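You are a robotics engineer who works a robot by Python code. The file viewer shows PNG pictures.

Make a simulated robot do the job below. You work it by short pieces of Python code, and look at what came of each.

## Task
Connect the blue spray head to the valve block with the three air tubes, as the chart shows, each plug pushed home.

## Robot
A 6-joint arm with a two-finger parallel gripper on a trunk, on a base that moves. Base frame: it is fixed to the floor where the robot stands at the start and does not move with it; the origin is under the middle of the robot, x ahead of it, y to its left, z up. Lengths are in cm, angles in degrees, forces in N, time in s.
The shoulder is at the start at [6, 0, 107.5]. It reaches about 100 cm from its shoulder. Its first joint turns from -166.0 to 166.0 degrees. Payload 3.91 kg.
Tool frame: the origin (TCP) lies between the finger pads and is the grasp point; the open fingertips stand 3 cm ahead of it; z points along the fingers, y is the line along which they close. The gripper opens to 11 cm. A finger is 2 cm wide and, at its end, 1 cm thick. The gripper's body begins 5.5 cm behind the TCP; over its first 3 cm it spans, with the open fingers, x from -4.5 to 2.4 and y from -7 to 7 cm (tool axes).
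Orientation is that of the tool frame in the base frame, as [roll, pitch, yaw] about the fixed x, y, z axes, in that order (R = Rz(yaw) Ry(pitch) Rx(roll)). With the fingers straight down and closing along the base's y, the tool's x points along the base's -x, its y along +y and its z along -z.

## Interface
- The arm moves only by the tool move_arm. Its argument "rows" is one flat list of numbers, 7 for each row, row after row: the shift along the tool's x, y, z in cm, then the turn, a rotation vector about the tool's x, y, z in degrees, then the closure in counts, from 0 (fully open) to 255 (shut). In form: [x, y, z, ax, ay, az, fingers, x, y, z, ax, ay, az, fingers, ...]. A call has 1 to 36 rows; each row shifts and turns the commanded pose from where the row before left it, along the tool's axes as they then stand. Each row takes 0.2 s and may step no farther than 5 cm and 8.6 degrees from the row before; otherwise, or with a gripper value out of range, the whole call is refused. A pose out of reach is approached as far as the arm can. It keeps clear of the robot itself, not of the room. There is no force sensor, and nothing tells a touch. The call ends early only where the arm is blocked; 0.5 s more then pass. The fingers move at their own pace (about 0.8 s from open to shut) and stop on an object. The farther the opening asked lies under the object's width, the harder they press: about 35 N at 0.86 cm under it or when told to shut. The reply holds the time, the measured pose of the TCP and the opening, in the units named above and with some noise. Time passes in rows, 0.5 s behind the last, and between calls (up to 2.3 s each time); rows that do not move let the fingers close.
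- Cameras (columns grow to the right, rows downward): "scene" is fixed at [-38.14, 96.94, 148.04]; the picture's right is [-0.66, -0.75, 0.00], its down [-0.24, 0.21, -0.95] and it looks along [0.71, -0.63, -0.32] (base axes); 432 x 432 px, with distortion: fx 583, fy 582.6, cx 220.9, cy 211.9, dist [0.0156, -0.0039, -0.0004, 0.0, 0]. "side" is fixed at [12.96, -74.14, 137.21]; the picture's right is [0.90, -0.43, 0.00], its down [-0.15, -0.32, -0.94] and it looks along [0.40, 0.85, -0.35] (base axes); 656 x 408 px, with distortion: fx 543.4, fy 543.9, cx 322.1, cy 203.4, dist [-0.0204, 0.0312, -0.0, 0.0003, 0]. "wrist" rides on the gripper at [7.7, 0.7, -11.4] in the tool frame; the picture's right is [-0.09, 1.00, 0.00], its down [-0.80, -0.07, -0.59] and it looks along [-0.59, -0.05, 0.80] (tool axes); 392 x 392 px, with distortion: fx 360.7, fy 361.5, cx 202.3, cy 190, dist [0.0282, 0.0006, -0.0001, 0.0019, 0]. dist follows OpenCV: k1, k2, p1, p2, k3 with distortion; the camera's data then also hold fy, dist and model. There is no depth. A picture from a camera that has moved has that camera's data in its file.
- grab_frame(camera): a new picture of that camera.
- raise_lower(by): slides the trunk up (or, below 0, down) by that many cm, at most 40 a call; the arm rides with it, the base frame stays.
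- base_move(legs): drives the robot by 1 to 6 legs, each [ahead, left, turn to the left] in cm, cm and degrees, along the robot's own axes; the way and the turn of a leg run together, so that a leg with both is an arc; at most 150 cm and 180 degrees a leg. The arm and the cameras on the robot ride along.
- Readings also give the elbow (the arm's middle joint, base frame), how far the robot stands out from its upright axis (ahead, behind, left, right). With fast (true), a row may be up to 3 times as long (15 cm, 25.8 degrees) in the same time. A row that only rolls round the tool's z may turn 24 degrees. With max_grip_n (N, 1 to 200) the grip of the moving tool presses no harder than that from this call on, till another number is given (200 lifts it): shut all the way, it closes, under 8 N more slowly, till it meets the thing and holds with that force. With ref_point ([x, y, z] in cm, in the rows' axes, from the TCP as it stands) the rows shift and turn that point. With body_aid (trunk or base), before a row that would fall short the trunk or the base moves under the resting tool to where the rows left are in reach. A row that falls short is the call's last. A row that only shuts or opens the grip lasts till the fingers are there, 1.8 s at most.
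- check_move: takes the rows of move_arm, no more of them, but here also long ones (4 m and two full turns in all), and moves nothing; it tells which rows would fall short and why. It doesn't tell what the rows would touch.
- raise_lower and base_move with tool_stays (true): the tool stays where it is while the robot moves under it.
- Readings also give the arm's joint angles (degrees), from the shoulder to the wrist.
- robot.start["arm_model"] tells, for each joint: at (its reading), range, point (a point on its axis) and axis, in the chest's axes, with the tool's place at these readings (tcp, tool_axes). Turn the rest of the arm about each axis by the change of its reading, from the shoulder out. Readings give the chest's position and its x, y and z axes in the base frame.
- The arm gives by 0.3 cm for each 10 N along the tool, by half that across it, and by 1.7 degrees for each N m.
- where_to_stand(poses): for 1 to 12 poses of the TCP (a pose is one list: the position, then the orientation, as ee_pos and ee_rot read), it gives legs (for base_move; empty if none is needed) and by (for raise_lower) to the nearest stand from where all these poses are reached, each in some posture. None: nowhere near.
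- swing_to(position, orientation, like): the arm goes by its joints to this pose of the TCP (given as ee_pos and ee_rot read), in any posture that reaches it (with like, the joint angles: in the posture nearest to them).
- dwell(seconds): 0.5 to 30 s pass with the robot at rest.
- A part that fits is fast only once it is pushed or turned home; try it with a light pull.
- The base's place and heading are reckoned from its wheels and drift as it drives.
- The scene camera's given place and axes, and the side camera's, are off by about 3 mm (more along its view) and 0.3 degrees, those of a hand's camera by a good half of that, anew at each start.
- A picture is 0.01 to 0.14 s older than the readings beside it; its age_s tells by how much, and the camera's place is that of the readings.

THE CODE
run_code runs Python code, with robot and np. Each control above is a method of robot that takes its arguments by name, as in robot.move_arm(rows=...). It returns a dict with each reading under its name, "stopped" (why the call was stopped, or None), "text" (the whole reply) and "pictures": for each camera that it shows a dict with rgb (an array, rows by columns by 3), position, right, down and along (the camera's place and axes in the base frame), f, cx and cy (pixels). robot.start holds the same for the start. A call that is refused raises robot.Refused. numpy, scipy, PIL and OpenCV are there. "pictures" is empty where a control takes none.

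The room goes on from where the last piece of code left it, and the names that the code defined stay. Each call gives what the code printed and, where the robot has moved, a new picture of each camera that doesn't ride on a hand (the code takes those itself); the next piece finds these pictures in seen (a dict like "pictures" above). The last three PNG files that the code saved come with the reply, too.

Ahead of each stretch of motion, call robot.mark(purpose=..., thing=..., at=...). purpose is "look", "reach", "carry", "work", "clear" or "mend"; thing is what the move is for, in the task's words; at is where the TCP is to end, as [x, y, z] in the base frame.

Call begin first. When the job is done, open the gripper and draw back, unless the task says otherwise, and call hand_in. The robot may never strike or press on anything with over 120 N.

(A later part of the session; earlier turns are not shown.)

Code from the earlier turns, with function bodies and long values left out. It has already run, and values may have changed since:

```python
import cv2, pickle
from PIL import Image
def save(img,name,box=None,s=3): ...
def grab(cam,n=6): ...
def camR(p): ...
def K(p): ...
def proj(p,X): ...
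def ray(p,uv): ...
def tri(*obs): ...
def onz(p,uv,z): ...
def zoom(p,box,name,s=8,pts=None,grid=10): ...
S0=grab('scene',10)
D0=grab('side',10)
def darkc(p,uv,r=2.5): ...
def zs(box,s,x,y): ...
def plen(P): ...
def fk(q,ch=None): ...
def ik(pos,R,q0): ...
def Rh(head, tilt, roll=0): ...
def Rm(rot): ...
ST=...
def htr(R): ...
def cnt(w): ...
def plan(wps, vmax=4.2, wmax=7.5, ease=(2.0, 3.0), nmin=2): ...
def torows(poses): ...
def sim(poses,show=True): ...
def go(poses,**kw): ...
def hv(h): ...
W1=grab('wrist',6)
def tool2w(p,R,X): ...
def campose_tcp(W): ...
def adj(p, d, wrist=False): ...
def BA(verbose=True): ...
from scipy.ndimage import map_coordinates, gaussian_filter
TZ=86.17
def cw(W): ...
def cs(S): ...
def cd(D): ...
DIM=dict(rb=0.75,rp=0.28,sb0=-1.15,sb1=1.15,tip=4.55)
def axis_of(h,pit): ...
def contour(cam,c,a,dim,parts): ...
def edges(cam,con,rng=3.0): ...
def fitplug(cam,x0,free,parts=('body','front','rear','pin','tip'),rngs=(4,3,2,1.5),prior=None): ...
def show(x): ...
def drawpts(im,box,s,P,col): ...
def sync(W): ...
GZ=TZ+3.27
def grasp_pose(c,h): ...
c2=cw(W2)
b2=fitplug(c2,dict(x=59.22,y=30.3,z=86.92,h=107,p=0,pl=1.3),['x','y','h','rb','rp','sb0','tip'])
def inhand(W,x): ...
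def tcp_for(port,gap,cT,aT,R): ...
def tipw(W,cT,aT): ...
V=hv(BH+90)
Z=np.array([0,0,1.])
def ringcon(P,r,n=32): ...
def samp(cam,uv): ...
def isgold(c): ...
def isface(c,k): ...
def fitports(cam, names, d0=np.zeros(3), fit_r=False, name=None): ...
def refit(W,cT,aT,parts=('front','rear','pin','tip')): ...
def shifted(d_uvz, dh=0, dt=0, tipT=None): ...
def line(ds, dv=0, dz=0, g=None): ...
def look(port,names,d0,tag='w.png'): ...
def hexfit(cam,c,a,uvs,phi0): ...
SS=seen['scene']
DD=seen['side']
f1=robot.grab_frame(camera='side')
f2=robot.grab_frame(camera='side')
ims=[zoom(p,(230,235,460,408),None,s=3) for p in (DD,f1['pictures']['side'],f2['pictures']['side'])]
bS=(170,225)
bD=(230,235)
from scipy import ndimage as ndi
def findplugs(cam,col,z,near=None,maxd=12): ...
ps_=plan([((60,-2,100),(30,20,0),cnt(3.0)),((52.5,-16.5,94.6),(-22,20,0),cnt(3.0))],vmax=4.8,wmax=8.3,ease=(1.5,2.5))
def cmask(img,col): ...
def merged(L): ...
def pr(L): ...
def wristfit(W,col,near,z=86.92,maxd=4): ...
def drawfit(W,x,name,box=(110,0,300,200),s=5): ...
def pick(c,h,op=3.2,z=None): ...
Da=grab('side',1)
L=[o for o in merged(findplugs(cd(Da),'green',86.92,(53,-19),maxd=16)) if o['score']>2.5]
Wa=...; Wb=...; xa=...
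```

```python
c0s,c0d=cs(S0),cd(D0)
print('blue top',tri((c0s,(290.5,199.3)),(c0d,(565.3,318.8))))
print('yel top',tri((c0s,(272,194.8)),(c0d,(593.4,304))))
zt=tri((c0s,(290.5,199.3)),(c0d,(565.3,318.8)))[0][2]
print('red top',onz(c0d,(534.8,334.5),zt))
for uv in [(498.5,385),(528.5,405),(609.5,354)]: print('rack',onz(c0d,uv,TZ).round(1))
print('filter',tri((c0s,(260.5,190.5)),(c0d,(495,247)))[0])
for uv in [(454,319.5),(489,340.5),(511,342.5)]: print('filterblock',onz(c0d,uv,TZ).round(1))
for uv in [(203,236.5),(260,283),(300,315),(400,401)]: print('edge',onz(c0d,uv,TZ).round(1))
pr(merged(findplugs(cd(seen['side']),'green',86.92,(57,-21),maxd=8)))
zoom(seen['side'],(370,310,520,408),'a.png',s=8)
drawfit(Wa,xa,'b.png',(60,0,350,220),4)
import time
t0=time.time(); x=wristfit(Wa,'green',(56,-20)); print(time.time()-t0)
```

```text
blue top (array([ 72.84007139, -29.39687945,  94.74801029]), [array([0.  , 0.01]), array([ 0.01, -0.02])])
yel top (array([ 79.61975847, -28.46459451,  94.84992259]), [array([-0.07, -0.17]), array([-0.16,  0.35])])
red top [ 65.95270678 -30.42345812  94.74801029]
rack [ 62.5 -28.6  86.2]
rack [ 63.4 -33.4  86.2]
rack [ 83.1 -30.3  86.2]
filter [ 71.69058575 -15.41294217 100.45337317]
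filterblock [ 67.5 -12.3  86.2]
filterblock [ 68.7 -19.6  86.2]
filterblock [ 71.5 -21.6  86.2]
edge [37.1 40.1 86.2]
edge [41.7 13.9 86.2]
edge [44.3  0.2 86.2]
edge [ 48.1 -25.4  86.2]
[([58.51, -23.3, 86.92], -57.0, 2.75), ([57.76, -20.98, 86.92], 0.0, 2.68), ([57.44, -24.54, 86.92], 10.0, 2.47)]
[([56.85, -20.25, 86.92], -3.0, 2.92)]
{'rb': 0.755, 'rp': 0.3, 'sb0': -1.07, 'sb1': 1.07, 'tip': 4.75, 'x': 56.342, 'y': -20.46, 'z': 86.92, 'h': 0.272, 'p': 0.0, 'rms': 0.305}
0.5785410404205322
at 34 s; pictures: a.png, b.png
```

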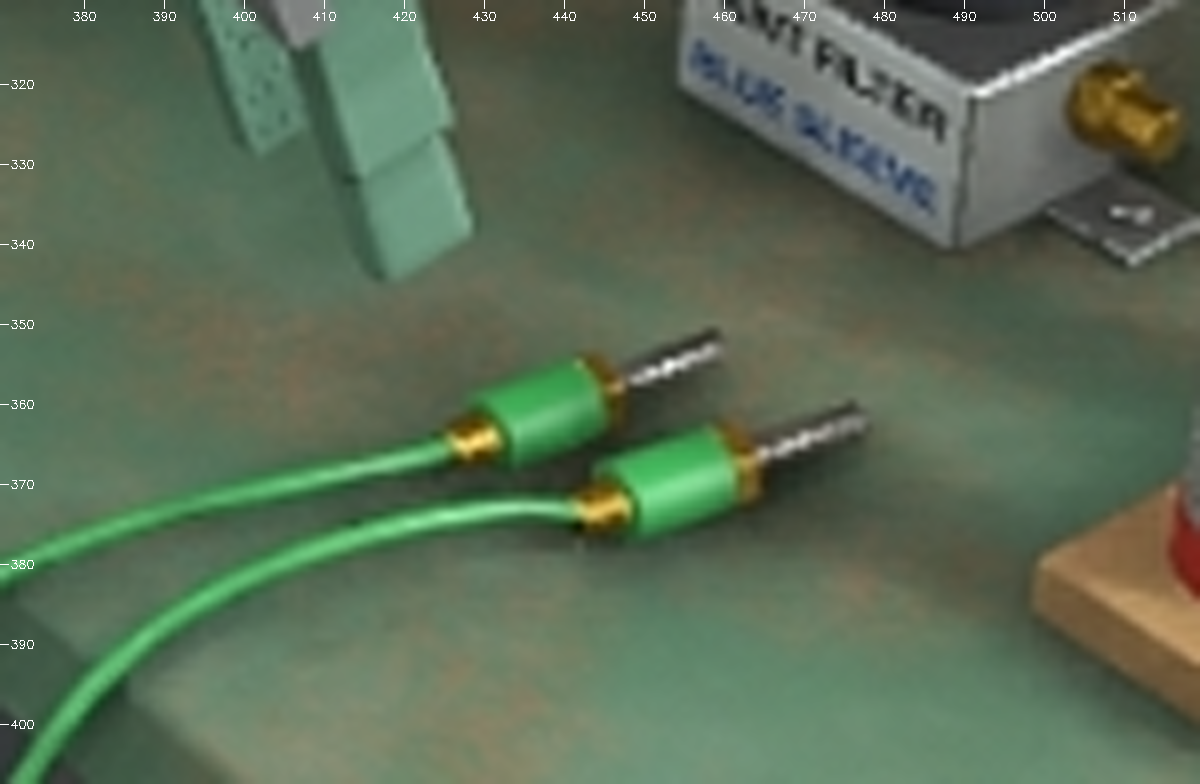

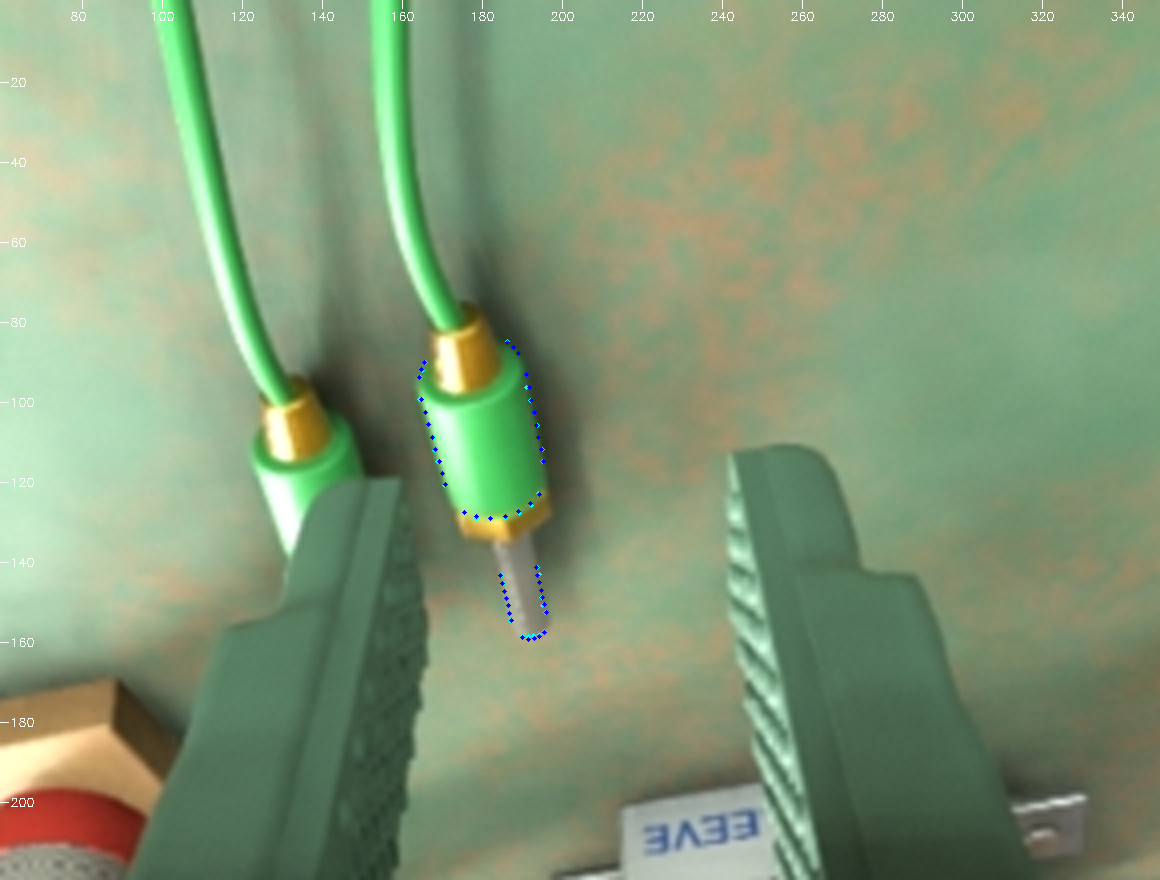

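```python
def proj(p,X):
    X=np.atleast_2d(np.asarray(X,float))
    if '_R' not in p or p['_Rid'] is not p['right']: p['_R']=camR(p); p['_Rid']=p['right']
    Xc=(X-p['position'])@p['_R'].T; x=Xc[:,0]/Xc[:,2]; y=Xc[:,1]/Xc[:,2]; k1,k2,p1,p2,k3=p['dist']; r2=x*x+y*y
    d=1+r2*(k1+r2*(k2+r2*k3))
    return np.c_[p['f']*(x*d+2*p1*x*y+p2*(r2+2*x*x))+p['cx'],p['fy']*(y*d+p1*(r2+2*y*y)+2*p2*x*y)+p['cy']]
def cr(a,b): return np.array([a[1]*b[2]-a[2]*b[1],a[2]*b[0]-a[0]*b[2],a[0]*b[1]-a[1]*b[0]])
def contourV(cam,c,a,dim,parts):
    o=cam['position']; w=o-c; w=w-a*(w@a); dist=np.sqrt(w@w); w=w/dist; n=cr(a,w); P=[];O=[];T=[]
    def side(r,ss):
        k=r/dist
        for sg in (1,-1):
            e=k*w+sg*np.sqrt(1-k*k)*n; p=c+ss[:,None]*a+r*e; P.append(p);O.append(p+.05*e);T.append(p+.05*a)
    def arc(t): t=np.radians(t)[:,None]; return np.cos(t)*w+np.sin(t)*n, -np.sin(t)*w+np.cos(t)*n
    if 'body' in parts: side(dim['rb'],np.linspace(dim['sb0']+0.25,dim['sb1']-0.2,8))
    if 'front' in parts:
        e,t=arc(np.linspace(-50,50,7)); p=c+a*dim['sb1']+dim['rb']*e; P.append(p);O.append(p+.05*a);T.append(p+.05*t)
    if 'rear' in parts:
        e,t=arc(np.array([100,112,124,-100,-112,-124.])); p=c+a*dim['sb0']+(dim['rb']-.04)*e; P.append(p);O.append(p+.05*(e-a));T.append(p+.05*t)
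    if 'pin' in parts: side(dim['rp'],np.linspace(dim['tip']-dim.get('pl',1.6),dim['tip']-0.45,7))
    if 'tip' in parts:
        ce=c+a*(dim['tip']-dim['rp']); v=ce-o; v=v/np.sqrt(v@v); m=a-v*(a@v); m=m/np.sqrt(m@m); n2=cr(v,m)
        t=np.radians([-40,-20,0,20,40.])[:,None]; e=np.cos(t)*m+np.sin(t)*n2; p=ce+dim['rp']*e; P.append(p);O.append(p+.05*e);T.append(p+.05*(-np.sin(t)*m+np.cos(t)*n2))
    return np.vstack(P),np.vstack(O),np.vstack(T)
def feat(cam):
    if '_F' not in cam or cam['_Fid'] is not cam['rgb']:
        img=cam['rgb'].astype(np.float32); L=img.sum(2,keepdims=True)+30; cam['_F']=np.dstack([img/L*500,L/3*0.35]).astype(np.float32); cam['_Fid']=cam['rgb']
    return cam['_F']
def bil(F,xy):
    x=np.clip(xy[...,0],0,F.shape[1]-1.001); y=np.clip(xy[...,1],0,F.shape[0]-1.001); x0=x.astype(int); y0=y.astype(int); fx=(x-x0); fy=(y-y0)
    if F.ndim==3: fx=fx[...,None]; fy=fy[...,None]
    return (F[y0,x0]*(1-fx)+F[y0,x0+1]*fx)*(1-fy)+(F[y0+1,x0]*(1-fx)+F[y0+1,x0+1]*fx)*fy
def edgesV(cam,con,rng):
    F=feat(cam); P,Po,Pt=[proj(cam,c) for c in con]
    T=Pt-P; T/=np.linalg.norm(T,axis=1,keepdims=True); N=np.c_[-T[:,1],T[:,0]]; N*=np.sign(((Po-P)*N).sum(1))[:,None]
    t=np.arange(-rng-1,rng+1.01,0.25)
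    xy=P[:,None,None]+T[:,None,None]*np.array([-.8,0,.8])[None,:,None,None]+N[:,None,None]*t[None,None,:,None]
    prof=bil(F,xy).mean(1); g=np.linalg.norm(prof[:,8:]-prof[:,:-8],axis=2); tc=t[4:-4]
    i=np.argmax(g*np.exp(-0.5*(tc/(rng*1.2))**2),1); gi=g[np.arange(len(g)),i]
    ww=np.clip(g-0.7*gi[:,None],0,None)*(np.abs(tc[None]-tc[i][:,None])<=1)+1e-9
    return P+N*((ww@tc)/ww.sum(1))[:,None],N,gi
def edges(cam,con,rng=3.0): return edgesV(cam,[np.array([c[i] for c in con]) for i in range(3)],rng)
def fitplug(cam,x0,free,parts=('body','front','rear','pin','tip'),rngs=(4,3,2,1.5),prior=None):
    x=dict(DIM); x.update(x0)
    def mk(x): return contourV(cam,np.array([x['x'],x['y'],x['z']]),axis_of(x['h'],x['p']),x,parts)
    for rng in rngs:
        E,N,Wt=edgesV(cam,mk(x),rng)
        def f(y):
            r=((proj(cam,mk(y)[0])-E)*N).sum(1)
            if prior: r=np.r_[r,[(y[k]-m)/s*0.4 for k,(m,s) in prior.items()]]
            return r
        r0=f(x); J=[]
        for k in free:
            y=dict(x); y[k]+=0.01; J.append((f(y)-r0)/0.01)
        J=np.array(J).T; d=np.zeros(len(free))
        for it in range(8):
            r=r0+J@d; w=1/np.sqrt(1+(r/0.4)**2) if it else np.ones(len(r))
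            d=-np.linalg.solve(J.T@(J*w[:,None])+1e-6*np.eye(len(free)),J.T@(w*r0))
        for k,dd in zip(free,d): x[k]+=dd
    r=f(x); x['rms']=float(np.sqrt(np.mean(r**2))); x['med']=float(np.median(np.abs(r))); x['E']=E; x['P']=proj(cam,mk(x)[0]); return x
def search(cam,col,near,hs,z=86.92,rad=4.0,step=0.25,top=3):
    f=cv2.GaussianBlur(cam['rgb'].astype(np.float32),(0,0),0.7); s=f.sum(2)+1; r,g,b=f[...,0]/s,f[...,1]/s,f[...,2]/s
    if col=='green': M=np.clip((g-r-0.11)/0.1,0,1)
    elif col=='red': M=np.clip((r-0.42)/0.1,0,1)
    else: M=np.clip((0.26-b)/0.08,0,1)*np.clip((g-r+0.12)/0.05,0,1)*np.clip((r-0.34)/0.05,0,1)
    B=np.clip((r-g+0.02)/0.05,0,1)*np.clip((0.28-b)/0.08,0,1)*np.clip((g-0.27)/0.05,0,1)
    G=np.exp(-((g-0.335)/0.03)**2-((r-0.35)/0.06)**2)
    gx,gy=np.meshgrid(np.arange(-rad,rad+.01,step),np.arange(-rad,rad+.01,step)); C=np.c_[gx.ravel()+near[0],gy.ravel()+near[1],np.full(gx.size,z)]
    c0=np.r_[near[:2],z]; best=np.full(len(C),-9.); bh=np.zeros(len(C))
    for h in hs:
        a=hv(h); w=cam['position']-c0; w=w-a*(w@a); w/=np.linalg.norm(w); n=cr(a,w)
        def S(I,offs):
            uv=proj(cam,(C[:,None]+np.array(offs)[None]).reshape(-1,3)); u=np.clip(uv[:,0]+.5,0,I.shape[1]-1).astype(int); v=np.clip(uv[:,1]+.5,0,I.shape[0]-1).astype(int)
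            return I[v,u].reshape(len(C),-1).mean(1)
        sc_=2*S(M,[a*s+0.5*w+0.52*k*n for s in(-.7,0,.7) for k in(-1,1)])-S(M,[a*s+1.05*k*n for s in(-.4,.4) for k in(-1,1)])+S(B,[a*1.35+.75*w])+S(B,[-a*1.5+.4*w])+1.5*S(G,[a*s for s in(3,3.6,4.2)])
        m=sc_>best; best[m]=sc_[m]; bh[m]=h
    out=[]
    for i in np.argsort(-best)[:400]:
        if all(np.linalg.norm(C[i]-o['c'])>1.45 for o in out): out.append(dict(c=C[i],h=bh[i],score=best[i]))
        if len(out)==top: break
    return out
for cam in (cd(Da),cd(seen['side']),cw(Wa),cw(Wb)):
    t0=time.time(); L=search(cam,'green',(57,-21),range(-20,41,10)); pr(L)
    o=max([o for o in L if o['score']>3.3],key=lambda o:o['c']@V)
    x=fitplug(cam,dict(x=o['c'][0],y=o['c'][1],z=86.92,h=o['h'],p=0),['x','y','h'],rngs=(4,3,2) if cam['f']<400 else (2,1.5,1.5)); show(x); print(time.time()-t0)
```

```text
[([54.75, -19.0, 86.92], 0.0, 5.39), ([55.25, -22.25, 86.92], -10.0, 5.32), ([54.5, -20.5, 86.92], 20.0, 3.09)]
{'rb': 0.755, 'rp': 0.3, 'sb0': -1.07, 'sb1': 1.07, 'tip': 4.75, 'x': 54.717, 'y': -19.065, 'z': 86.92, 'h': -1.434, 'p': 0.0, 'rms': 0.682, 'med': 0.308}
0.15462136268615723
[([58.0, -24.0, 86.92], 0.0, 5.4), ([57.25, -21.0, 86.92], 0.0, 5.23), ([56.75, -22.75, 86.92], 30.0, 2.93)]
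{'rb': 0.755, 'rp': 0.3, 'sb0': -1.07, 'sb1': 1.07, 'tip': 4.75, 'x': 57.089, 'y': -21.25, 'z': 86.92, 'h': 5.044, 'p': 0.0, 'rms': 0.736, 'med': 0.324}
0.06431794166564941
[([56.5, -20.5, 86.92], 0.0, 4.57), ([57.0, -22.25, 86.92], 40.0, 2.64), ([53.75, -22.5, 86.92], -10.0, 2.0)]
{'rb': 0.755, 'rp': 0.3, 'sb0': -1.07, 'sb1': 1.07, 'tip': 4.75, 'x': 56.341, 'y': -20.461, 'z': 86.92, 'h': 0.281, 'p': 0.0, 'rms': 0.306, 'med': 0.227}
0.05681443214416504
[([56.75, -20.75, 86.92], 0.0, 4.64), ([57.5, -22.5, 86.92], 40.0, 2.98), ([53.25, -20.5, 86.92], 0.0, 2.0)]
{'rb': 0.755, 'rp': 0.3, 'sb0': -1.07, 'sb1': 1.07, 'tip': 4.75, 'x': 56.786, 'y': -20.831, 'z': 86.92, 'h': 1.03, 'p': 0.0, 'rms': 0.323, 'med': 0.207}
0.05127716064453125
at 34 s; pictures: none, as the robot has not moved
```

```python
def locate(cam,col,near,hs,rad=4.0,thr=3.4,choose=None,z=86.92):
    L=search(cam,col,near,hs,rad=rad,z=z); pr(L); L=[o for o in L if o['score']>thr]
    if not L: return None
    o=max(L,key=choose or (lambda o:o['score']))
    x=fitplug(cam,dict(x=o['c'][0],y=o['c'][1],z=z,h=o['h'],p=0),['x','y','h'],rngs=(5,3,2) if cam['f']<400 else (2,1.5,1.5)); show(x); return x
def xy(x): return np.array([x['x'],x['y'],0.])
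def steps(p1,h1,g,fr):
    p0=ST['p']; h0=htr(ST['R']); h1=np.array(h1,float)
    return [(p0+(p1-p0)*f,Rh(*(h0+(h1-h0)*f)),g) for f in fr]
OFF=np.array([-0.15,0.06,-0.03])   # measured minus commanded, mean so far
Da=grab('side',1); x0=locate(cd(Da),'green',(59,-21.5),range(-20,51,10),rad=4.5,choose=lambda o:o['c']@V)
done=False
if x0 and x0['x']<64 and abs(x0['h'])<35:
    v=0.7*hv(x0['h'])-0.2*V; c=xy(x0)+v*1.5; g=grasp_pose(c,x0['h'])-OFF
    robot.mark(purpose='reach',thing='green tube, first plug',at=g.round(1).tolist())
    hov=g+[0,0,2.5]; n=max(3,int(np.ceil(max(np.linalg.norm(hov-ST['p'])/3.5,abs(x0['h']-htr(ST['R'])[0])/6.5))))
    fr=[0.5-0.5*np.cos(np.pi*(i+1)/n) for i in range(n)]; fr=[0.5*f+0.5*(i+1)/n for i,f in enumerate(fr)]
    r=go(steps(hov,(x0['h'],20,0),cnt(2.7),fr))
    Wa=grab('wrist',1); x1=locate(cw(Wa),'green',c,np.arange(-15,16,5)+x0['h'],rad=2.0,thr=3.3,choose=lambda o:o['score']+0.5*(o['c']-c)@V)
    if x1 and x1['med']<0.6:
        vm=(xy(x1)-xy(x0))/(n*0.2+0.8); v=0.65*vm+0.35*v; print('v',vm.round(2),v.round(2))
        pw=campose_tcp(Wa)[0]; off=(pw-ST['p'])*[1,1,0]; print('off',off.round(2))
        a=hv(x1['h']); nrm=hv(x1['h']+90)
        c=xy(x1)+a*(v@a)*0.95+nrm*((v@nrm)*0.7+0.08); g=grasp_pose(c,x1['h'])-off; g[2]=GZ-0.02
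        if np.linalg.norm((g-ST['p'])[:2])<2.5:
            ps_=steps(g,(x1['h'],20,0),ST['g'],[0.6,1.0]); ps_[0][0][:2]=ST['p'][:2]+0.85*(g-ST['p'])[:2]
            ps_.append((g,Rh(x1['h'],20),255)); r=go(ps_); done=True
    drawfit(Wa,x1,'w1.png',(60,0,350,220),4)
Wg=grab('wrist',2); zoom(Wg,(100,50,300,250),'w2.png',s=5,grid=20); print(done)
```

```text
[([59.5, -25.25, 86.92], 0.0, 5.29), ([58.5, -23.25, 86.92], 10.0, 5.14), ([59.25, -22.0, 86.92], -10.0, 2.72)]
{'rb': 0.755, 'rp': 0.3, 'sb0': -1.07, 'sb1': 1.07, 'tip': 4.75, 'x': 58.587, 'y': -23.141, 'z': 86.92, 'h': 7.476, 'p': 0.0, 'rms': 0.899, 'med': 0.8}
stopped None t 37.8 cmd [ 58.91 -23.48  91.97] [ 7.48 20.    0.  ] meas [58.7, -23.55, 92.02] [ 7.17 19.9  -0.09] open 2.75 q [21.1, 47.8, 0.0, 83.1, 17.4, 32.4, -41.7] chest [0.17, -0.17, 107.54]
[([59.17, -24.05, 86.92], -2.524065920228643, 4.79), ([58.42, -25.3, 86.92], 17.475934079771356, 2.11), ([60.17, -25.3, 86.92], 22.475934079771356, 1.94)]
{'rb': 0.755, 'rp': 0.3, 'sb0': -1.07, 'sb1': 1.07, 'tip': 4.75, 'x': 59.331, 'y': -24.236, 'z': 86.92, 'h': 2.582, 'p': 0.0, 'rms': 0.359, 'med': 0.295}
v [ 0.53 -0.78  0.  ] [ 0.6  -0.55  0.  ]
off [-0.21 -0.06 -0.  ]
stopped None t 39.1 cmd [ 59.18 -24.52  89.42] [ 2.58 20.    0.  ] meas [58.71, -24.78, 90.52] [ 2.35 20.6  -0.66] open 0.02 q [21.6, 49.9, 0.0, 82.7, 15.7, 29.2, -36.6] chest [-0.06, 0.12, 107.56]
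True
at 40 s; pictures: scene, side, w1.png, w2.png
```

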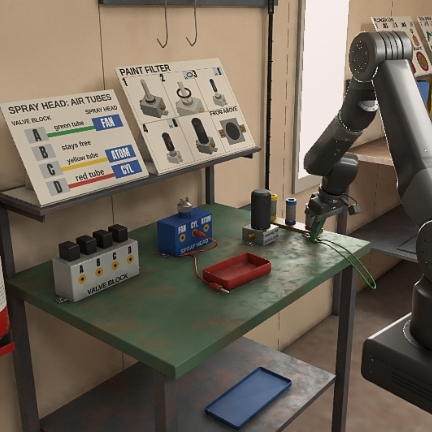

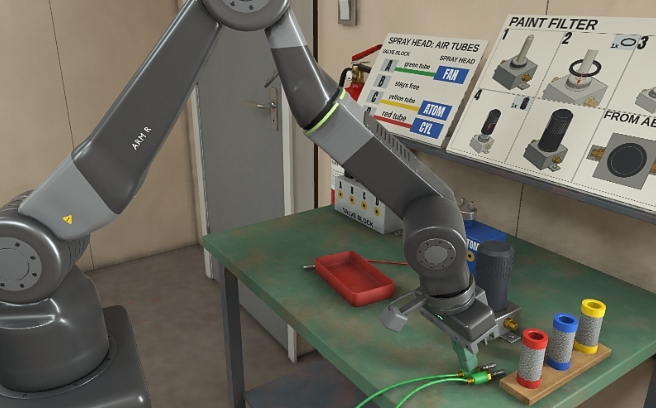

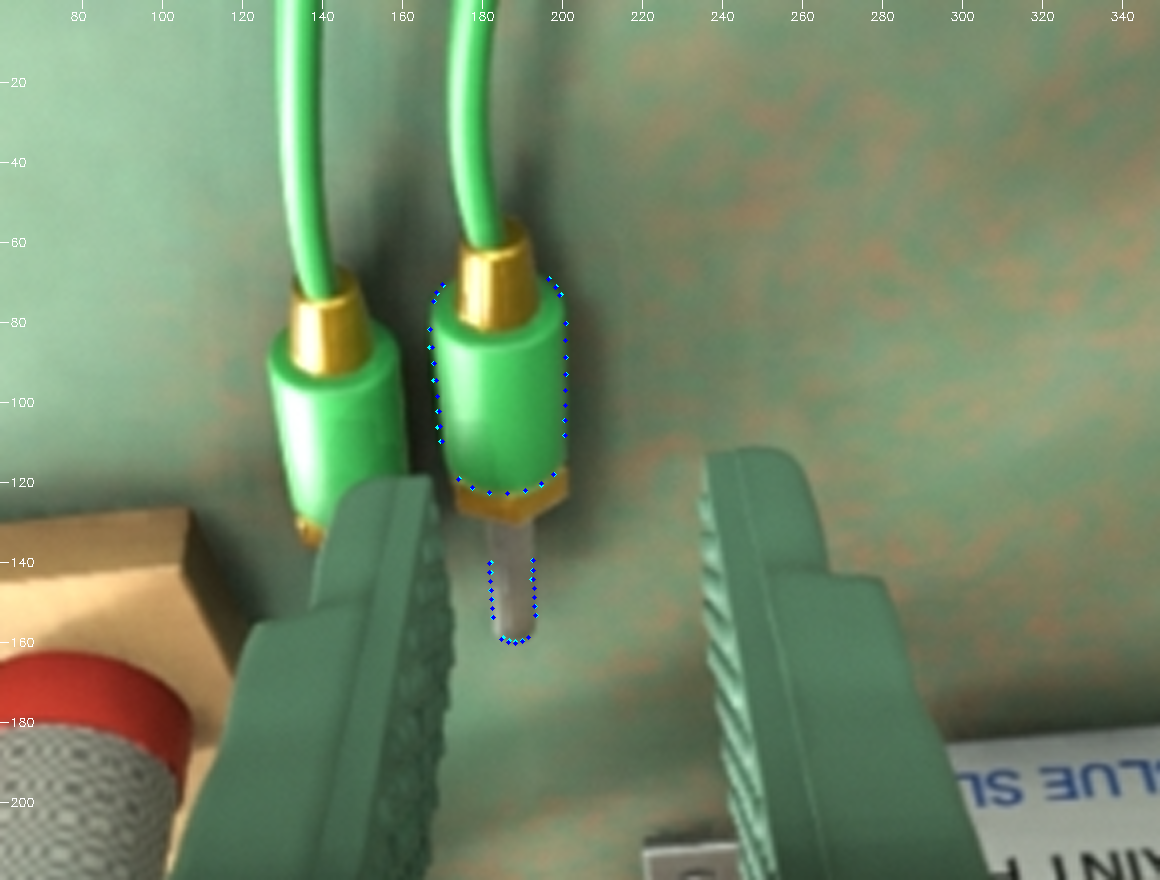

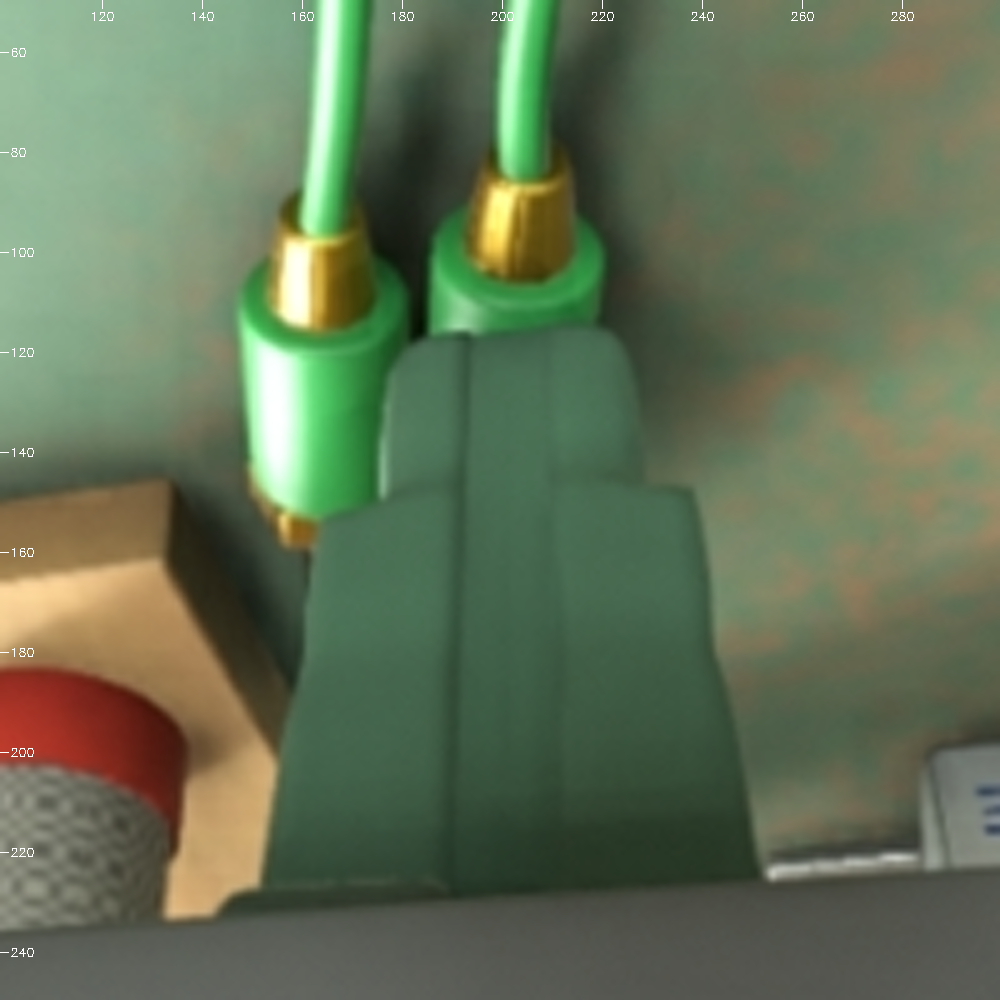

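```python
Wa=grab('wrist',1); Da=grab('side',1); Sa=grab('scene',1); Wb=grab('wrist',1)
a=zoom(Wa,(80,0,300,230),None,s=3,grid=20); b=zoom(Wb,(80,0,300,230),None,s=3,grid=20)
Image.fromarray(np.hstack([a,b])).save('w1.png')
zoom(Da,(380,320,560,408),'d1.png',s=7)
zoom(Sa,(170,200,400,432),'s1.png',s=5)
```

```text
at 42 s; pictures: w1.png, d1.png, s1.png
```

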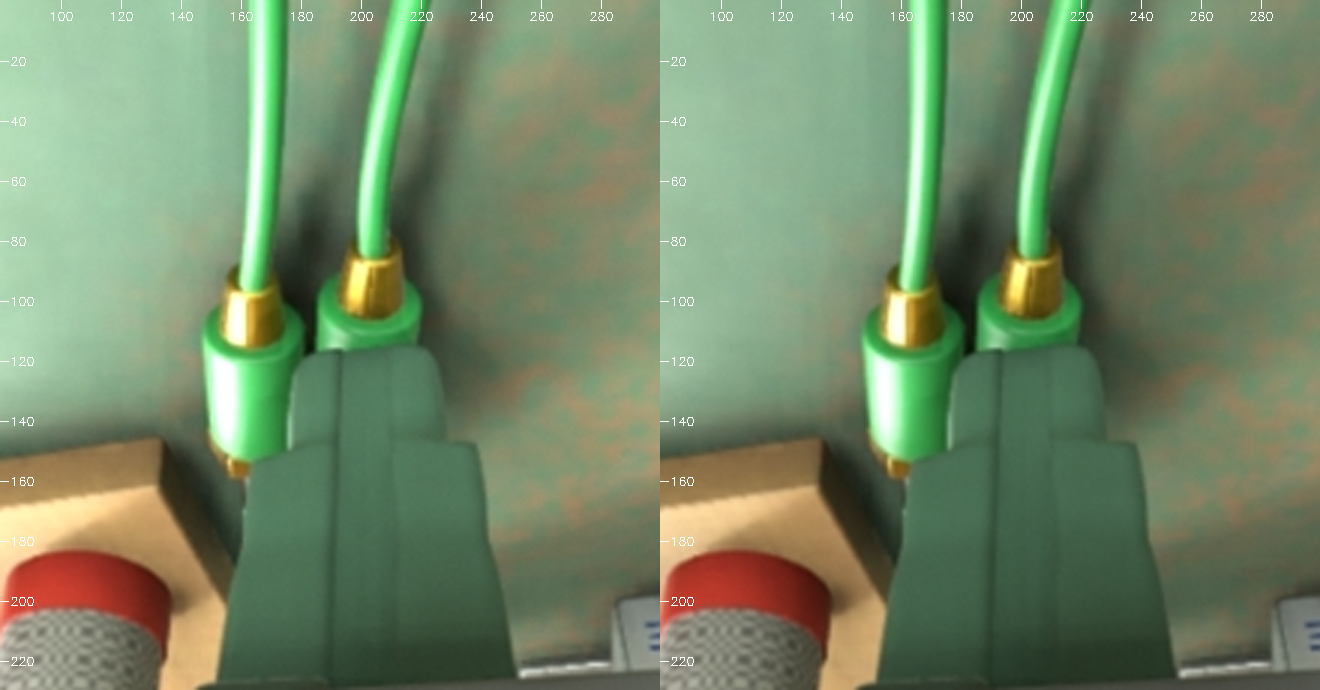

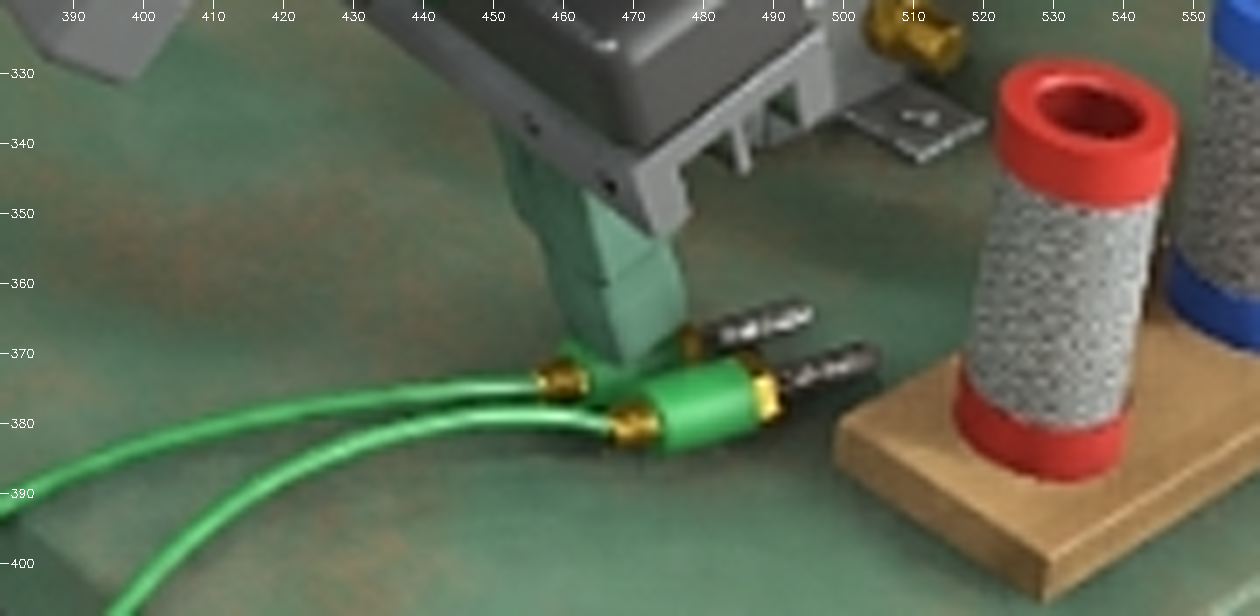

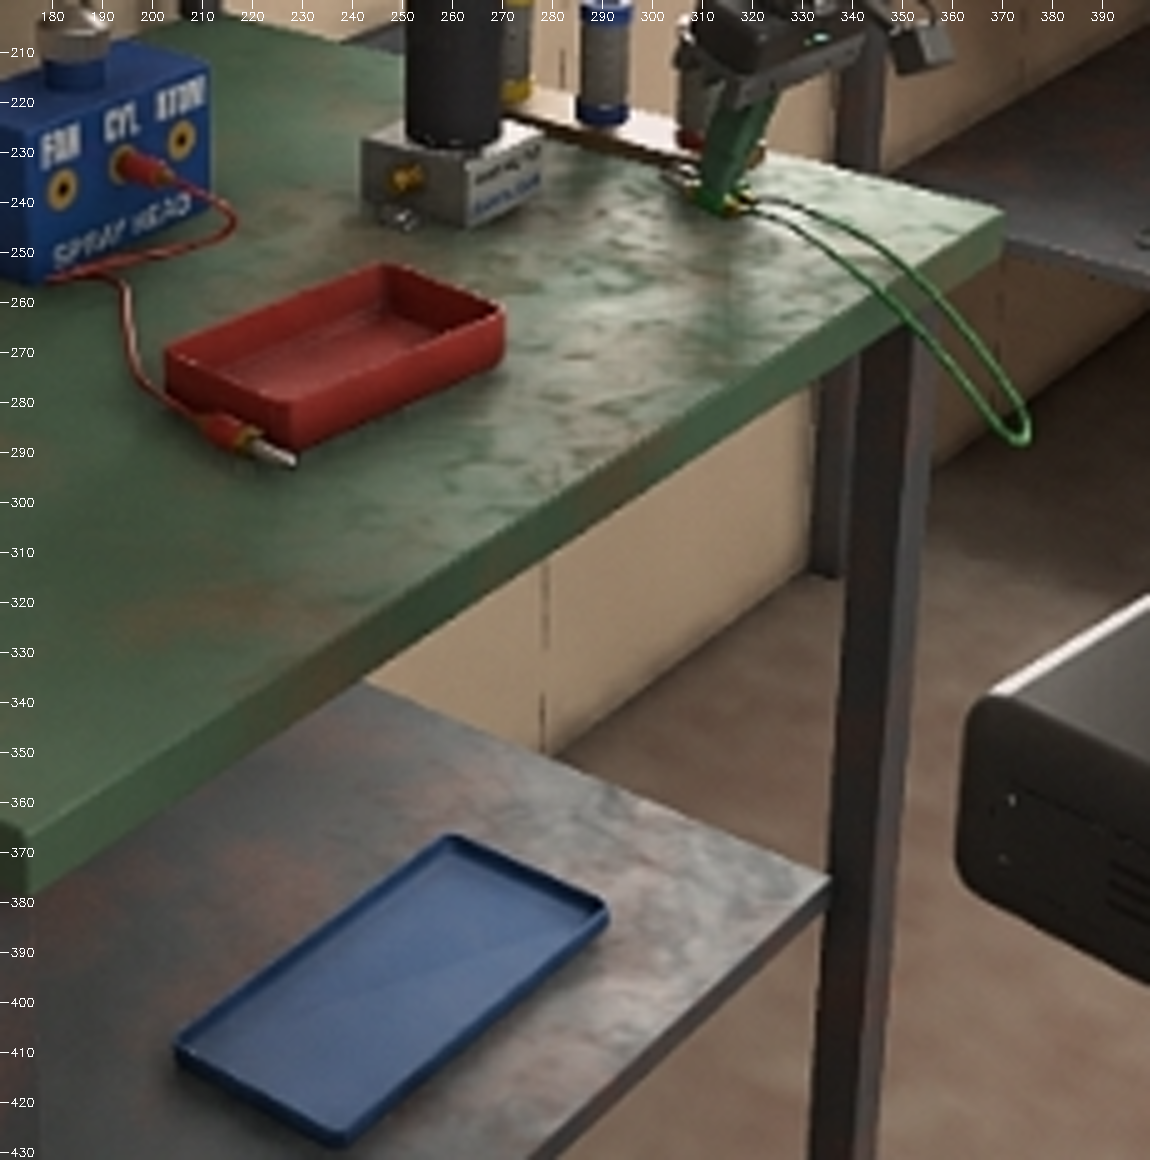

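```python
cc=np.array([b2['x'],b2['y'],86.92]); print('cone rear s',(onz(c2,(300.6,97.5),86.92)-cc)@hv(b2['h']))
ca=cw(Wa); pw,Rw=campose_tcp(Wa); print('tcp',pw.round(2),htr(Rw).round(1))
def rowc(cam,v,u0,u1):
    f=cam['rgb'][v,u0:u1].astype(float); m=np.clip((f[:,1]-f[:,0])-60,0,None)+np.clip(f.sum(1)-560,0,None); return (m@np.arange(u0,u1))/m.sum()
for v in (78,60,40,20,2):
    print(v,onz(ca,(rowc(ca,v,190,230),v),87.05).round(2),onz(ca,(rowc(ca,v,150,185),v),87.15).round(2))
print('cones',onz(ca,(204,81.5),86.92).round(2),onz(ca,(163.3,92.5),86.92).round(2))
g2=fitplug(ca,dict(x=59.9,y=-26.3,z=86.92,h=2,p=0),['x','y'],parts=('body','rear'),rngs=(6,3,2)); show(g2)
cdv=cd(Da)
for a_,b_ in [((204,81.5),(456.3,373.7)),((163.3,92.5),(466.5,380))]: print(tri((ca,a_),(cdv,b_)))
print('tips',onz(cdv,(495,364),86.92).round(2),onz(cdv,(504.5,370.5),86.92).round(2))
```

```text
cone rear s -1.8547455500767536
tcp [ 58.91 -24.73  90.48] [ 2.3 20.6 -0.5]
78 [ 57.28 -24.59  87.05] [ 57.1  -26.08  87.15]
60 [ 56.45 -24.53  87.05] [ 56.3  -25.91  87.15]
40 [ 55.64 -24.39  87.05] [ 55.49 -25.78  87.15]
20 [ 54.9  -24.21  87.05] [ 54.76 -25.66  87.15]
2 [ 54.31 -24.06  87.05] [ 54.16 -25.58  87.15]
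cones [ 57.56 -24.56  86.92] [ 58.02 -26.25  86.92]
{'rb': 0.755, 'rp': 0.3, 'sb0': -1.07, 'sb1': 1.07, 'tip': 4.75, 'x': 60.0, 'y': -26.289, 'z': 86.92, 'h': 2.0, 'p': 0.0, 'rms': 1.389, 'med': 1.251}
(array([ 58.05530952, -24.56894768,  86.62434018]), [array([0.04, 4.71]), array([-0.89,  0.93])])
(array([ 58.49728369, -26.31582869,  86.63850681]), [array([0.26, 4.06]), array([-0.78,  0.88])])
tips [ 64.63 -25.42  86.92] [ 64.84 -27.17  86.92]
at 42 s; pictures: none, as the robot has not moved
```

```python
OFF=np.array([-0.21,-0.04,0.0])
gt=np.array([56.2,-24.27,GZ+0.22])-OFF; Rg=Rh(-2,20); o=cnt(2.0)
robot.mark(purpose='mend',thing='green tube: draw its first plug away from the second',at=(gt+[0,7,0]).round(1).tolist())
p0=ST['p']
ps_=[(np.array([p0[0]-0.1,p0[1],91.2]),ST['R'],o),(np.array([57.8,-24.35,91.7]),Rh(0.5,20),o),(np.array([gt[0]+0.15,gt[1],91.4]),Rg,o),(gt+[0,0,0.8],Rg,o),(gt,Rg,o),(gt,Rg,255)]
r=go(ps_)
Wa=grab('wrist',1); zoom(Wa,(100,20,300,240),'w1.png',s=4,grid=20)
if 0.1<r['opening']<0.95:
    r=go(plan([(gt+[-0.1,1.0,0.8],(0,20,0),255),(gt+[-0.5,5,0.7],(5,20,0),255),(gt+[-0.7,7,0.0],(7,20,0),255)],vmax=2.2,ease=(1.5,2.5)))
    Wb=grab('wrist',2); zoom(Wb,(0,0,392,260),'w2.png',s=3,grid=20)
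Da=grab('side',1); zoom(Da,(340,290,560,408),'d1.png',s=6)
```

```text
stopped None t 44.8 cmd [ 56.41 -24.23  89.66] [-2. 20.  0.] meas [56.07, -24.22, 89.55] [-1.97 19.8   0.09] open 0.27 q [21.8, 48.5, 0.0, 88.0, 15.7, 25.6, -32.9] chest [0.23, -0.03, 107.54]
stopped None t 46.9 cmd [ 55.71 -17.23  89.66] [ 7. 20.  0.] meas [55.32, -17.14, 89.72] [ 6.7 19.8  0. ] open 0.27 q [15.2, 46.0, 0.0, 93.4, 18.7, 23.2, -38.0] chest [0.23, -0.01, 107.54]
at 47 s; pictures: scene, side, w1.png, w2.png, d1.png
```

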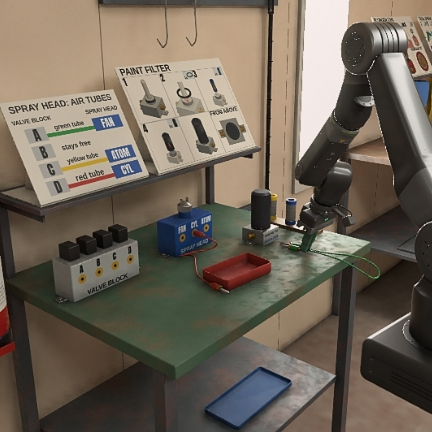

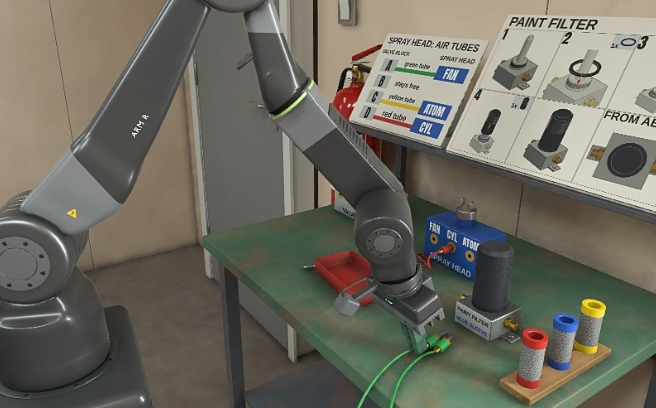

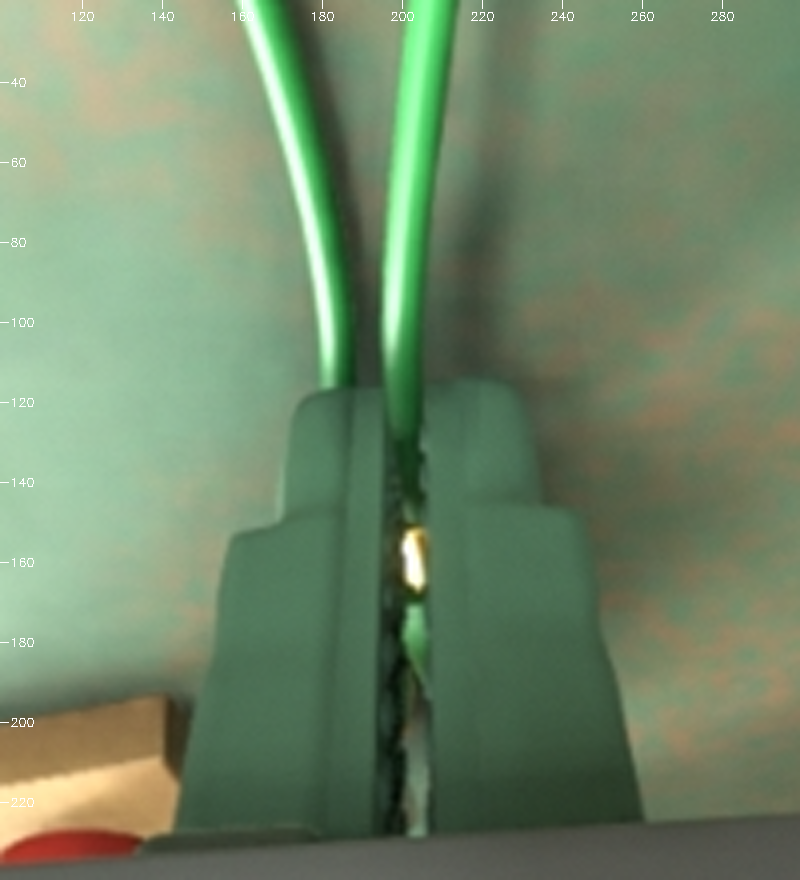

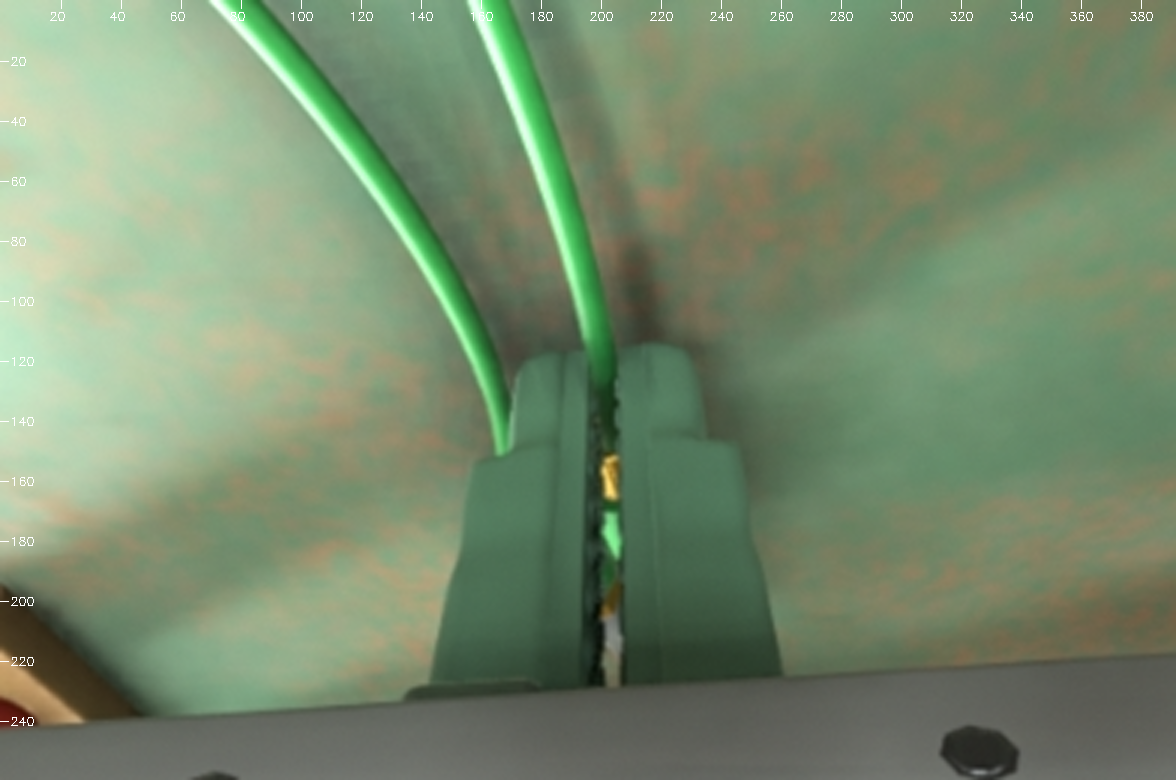

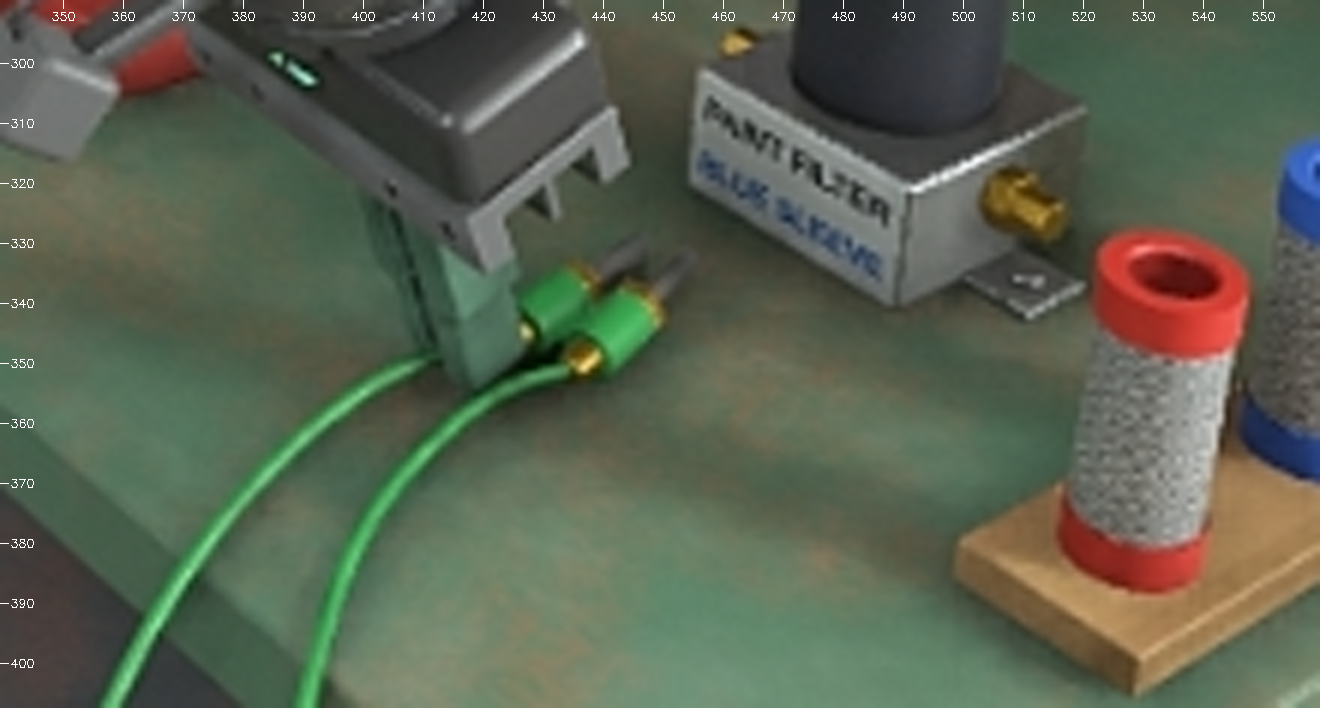

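```python
p0=ST['p'].copy(); tg=np.array([64.3,-6.3,GZ+0.2])
robot.mark(purpose='mend',thing='green tube: draw its first plug away from the second',at=tg.round(1).tolist())
r=go(plan([(p0+[1.0,2.5,2.0],(8,20,0),255),(np.array([61.8,-7.6,92.0]),(5,20,0),255),(tg,(3,20,0),255)],vmax=2.6,ease=(1.5,2.5)))
Wb=grab('wrist',1); zoom(Wb,(0,0,392,260),'w2.png',s=3,grid=20)
Da=grab('side',1); zoom(Da,(290,230,520,408),'d1.png',s=6)
Sa=grab('scene',1); zoom(Sa,(190,200,380,330),'s1.png',s=7)
```

```text
stopped None t 49.6 cmd [64.3  -6.3  89.64] [ 3. 20.  0.] meas [63.94, -6.4, 89.61] [ 2.97 20.    0.19] open 0.27 q [0.2, 50.4, 0.0, 86.1, 3.1, 23.6, -5.7] chest [0.19, -0.14, 107.55]
at 51 s; pictures: scene, side, w2.png, d1.png, s1.png
```

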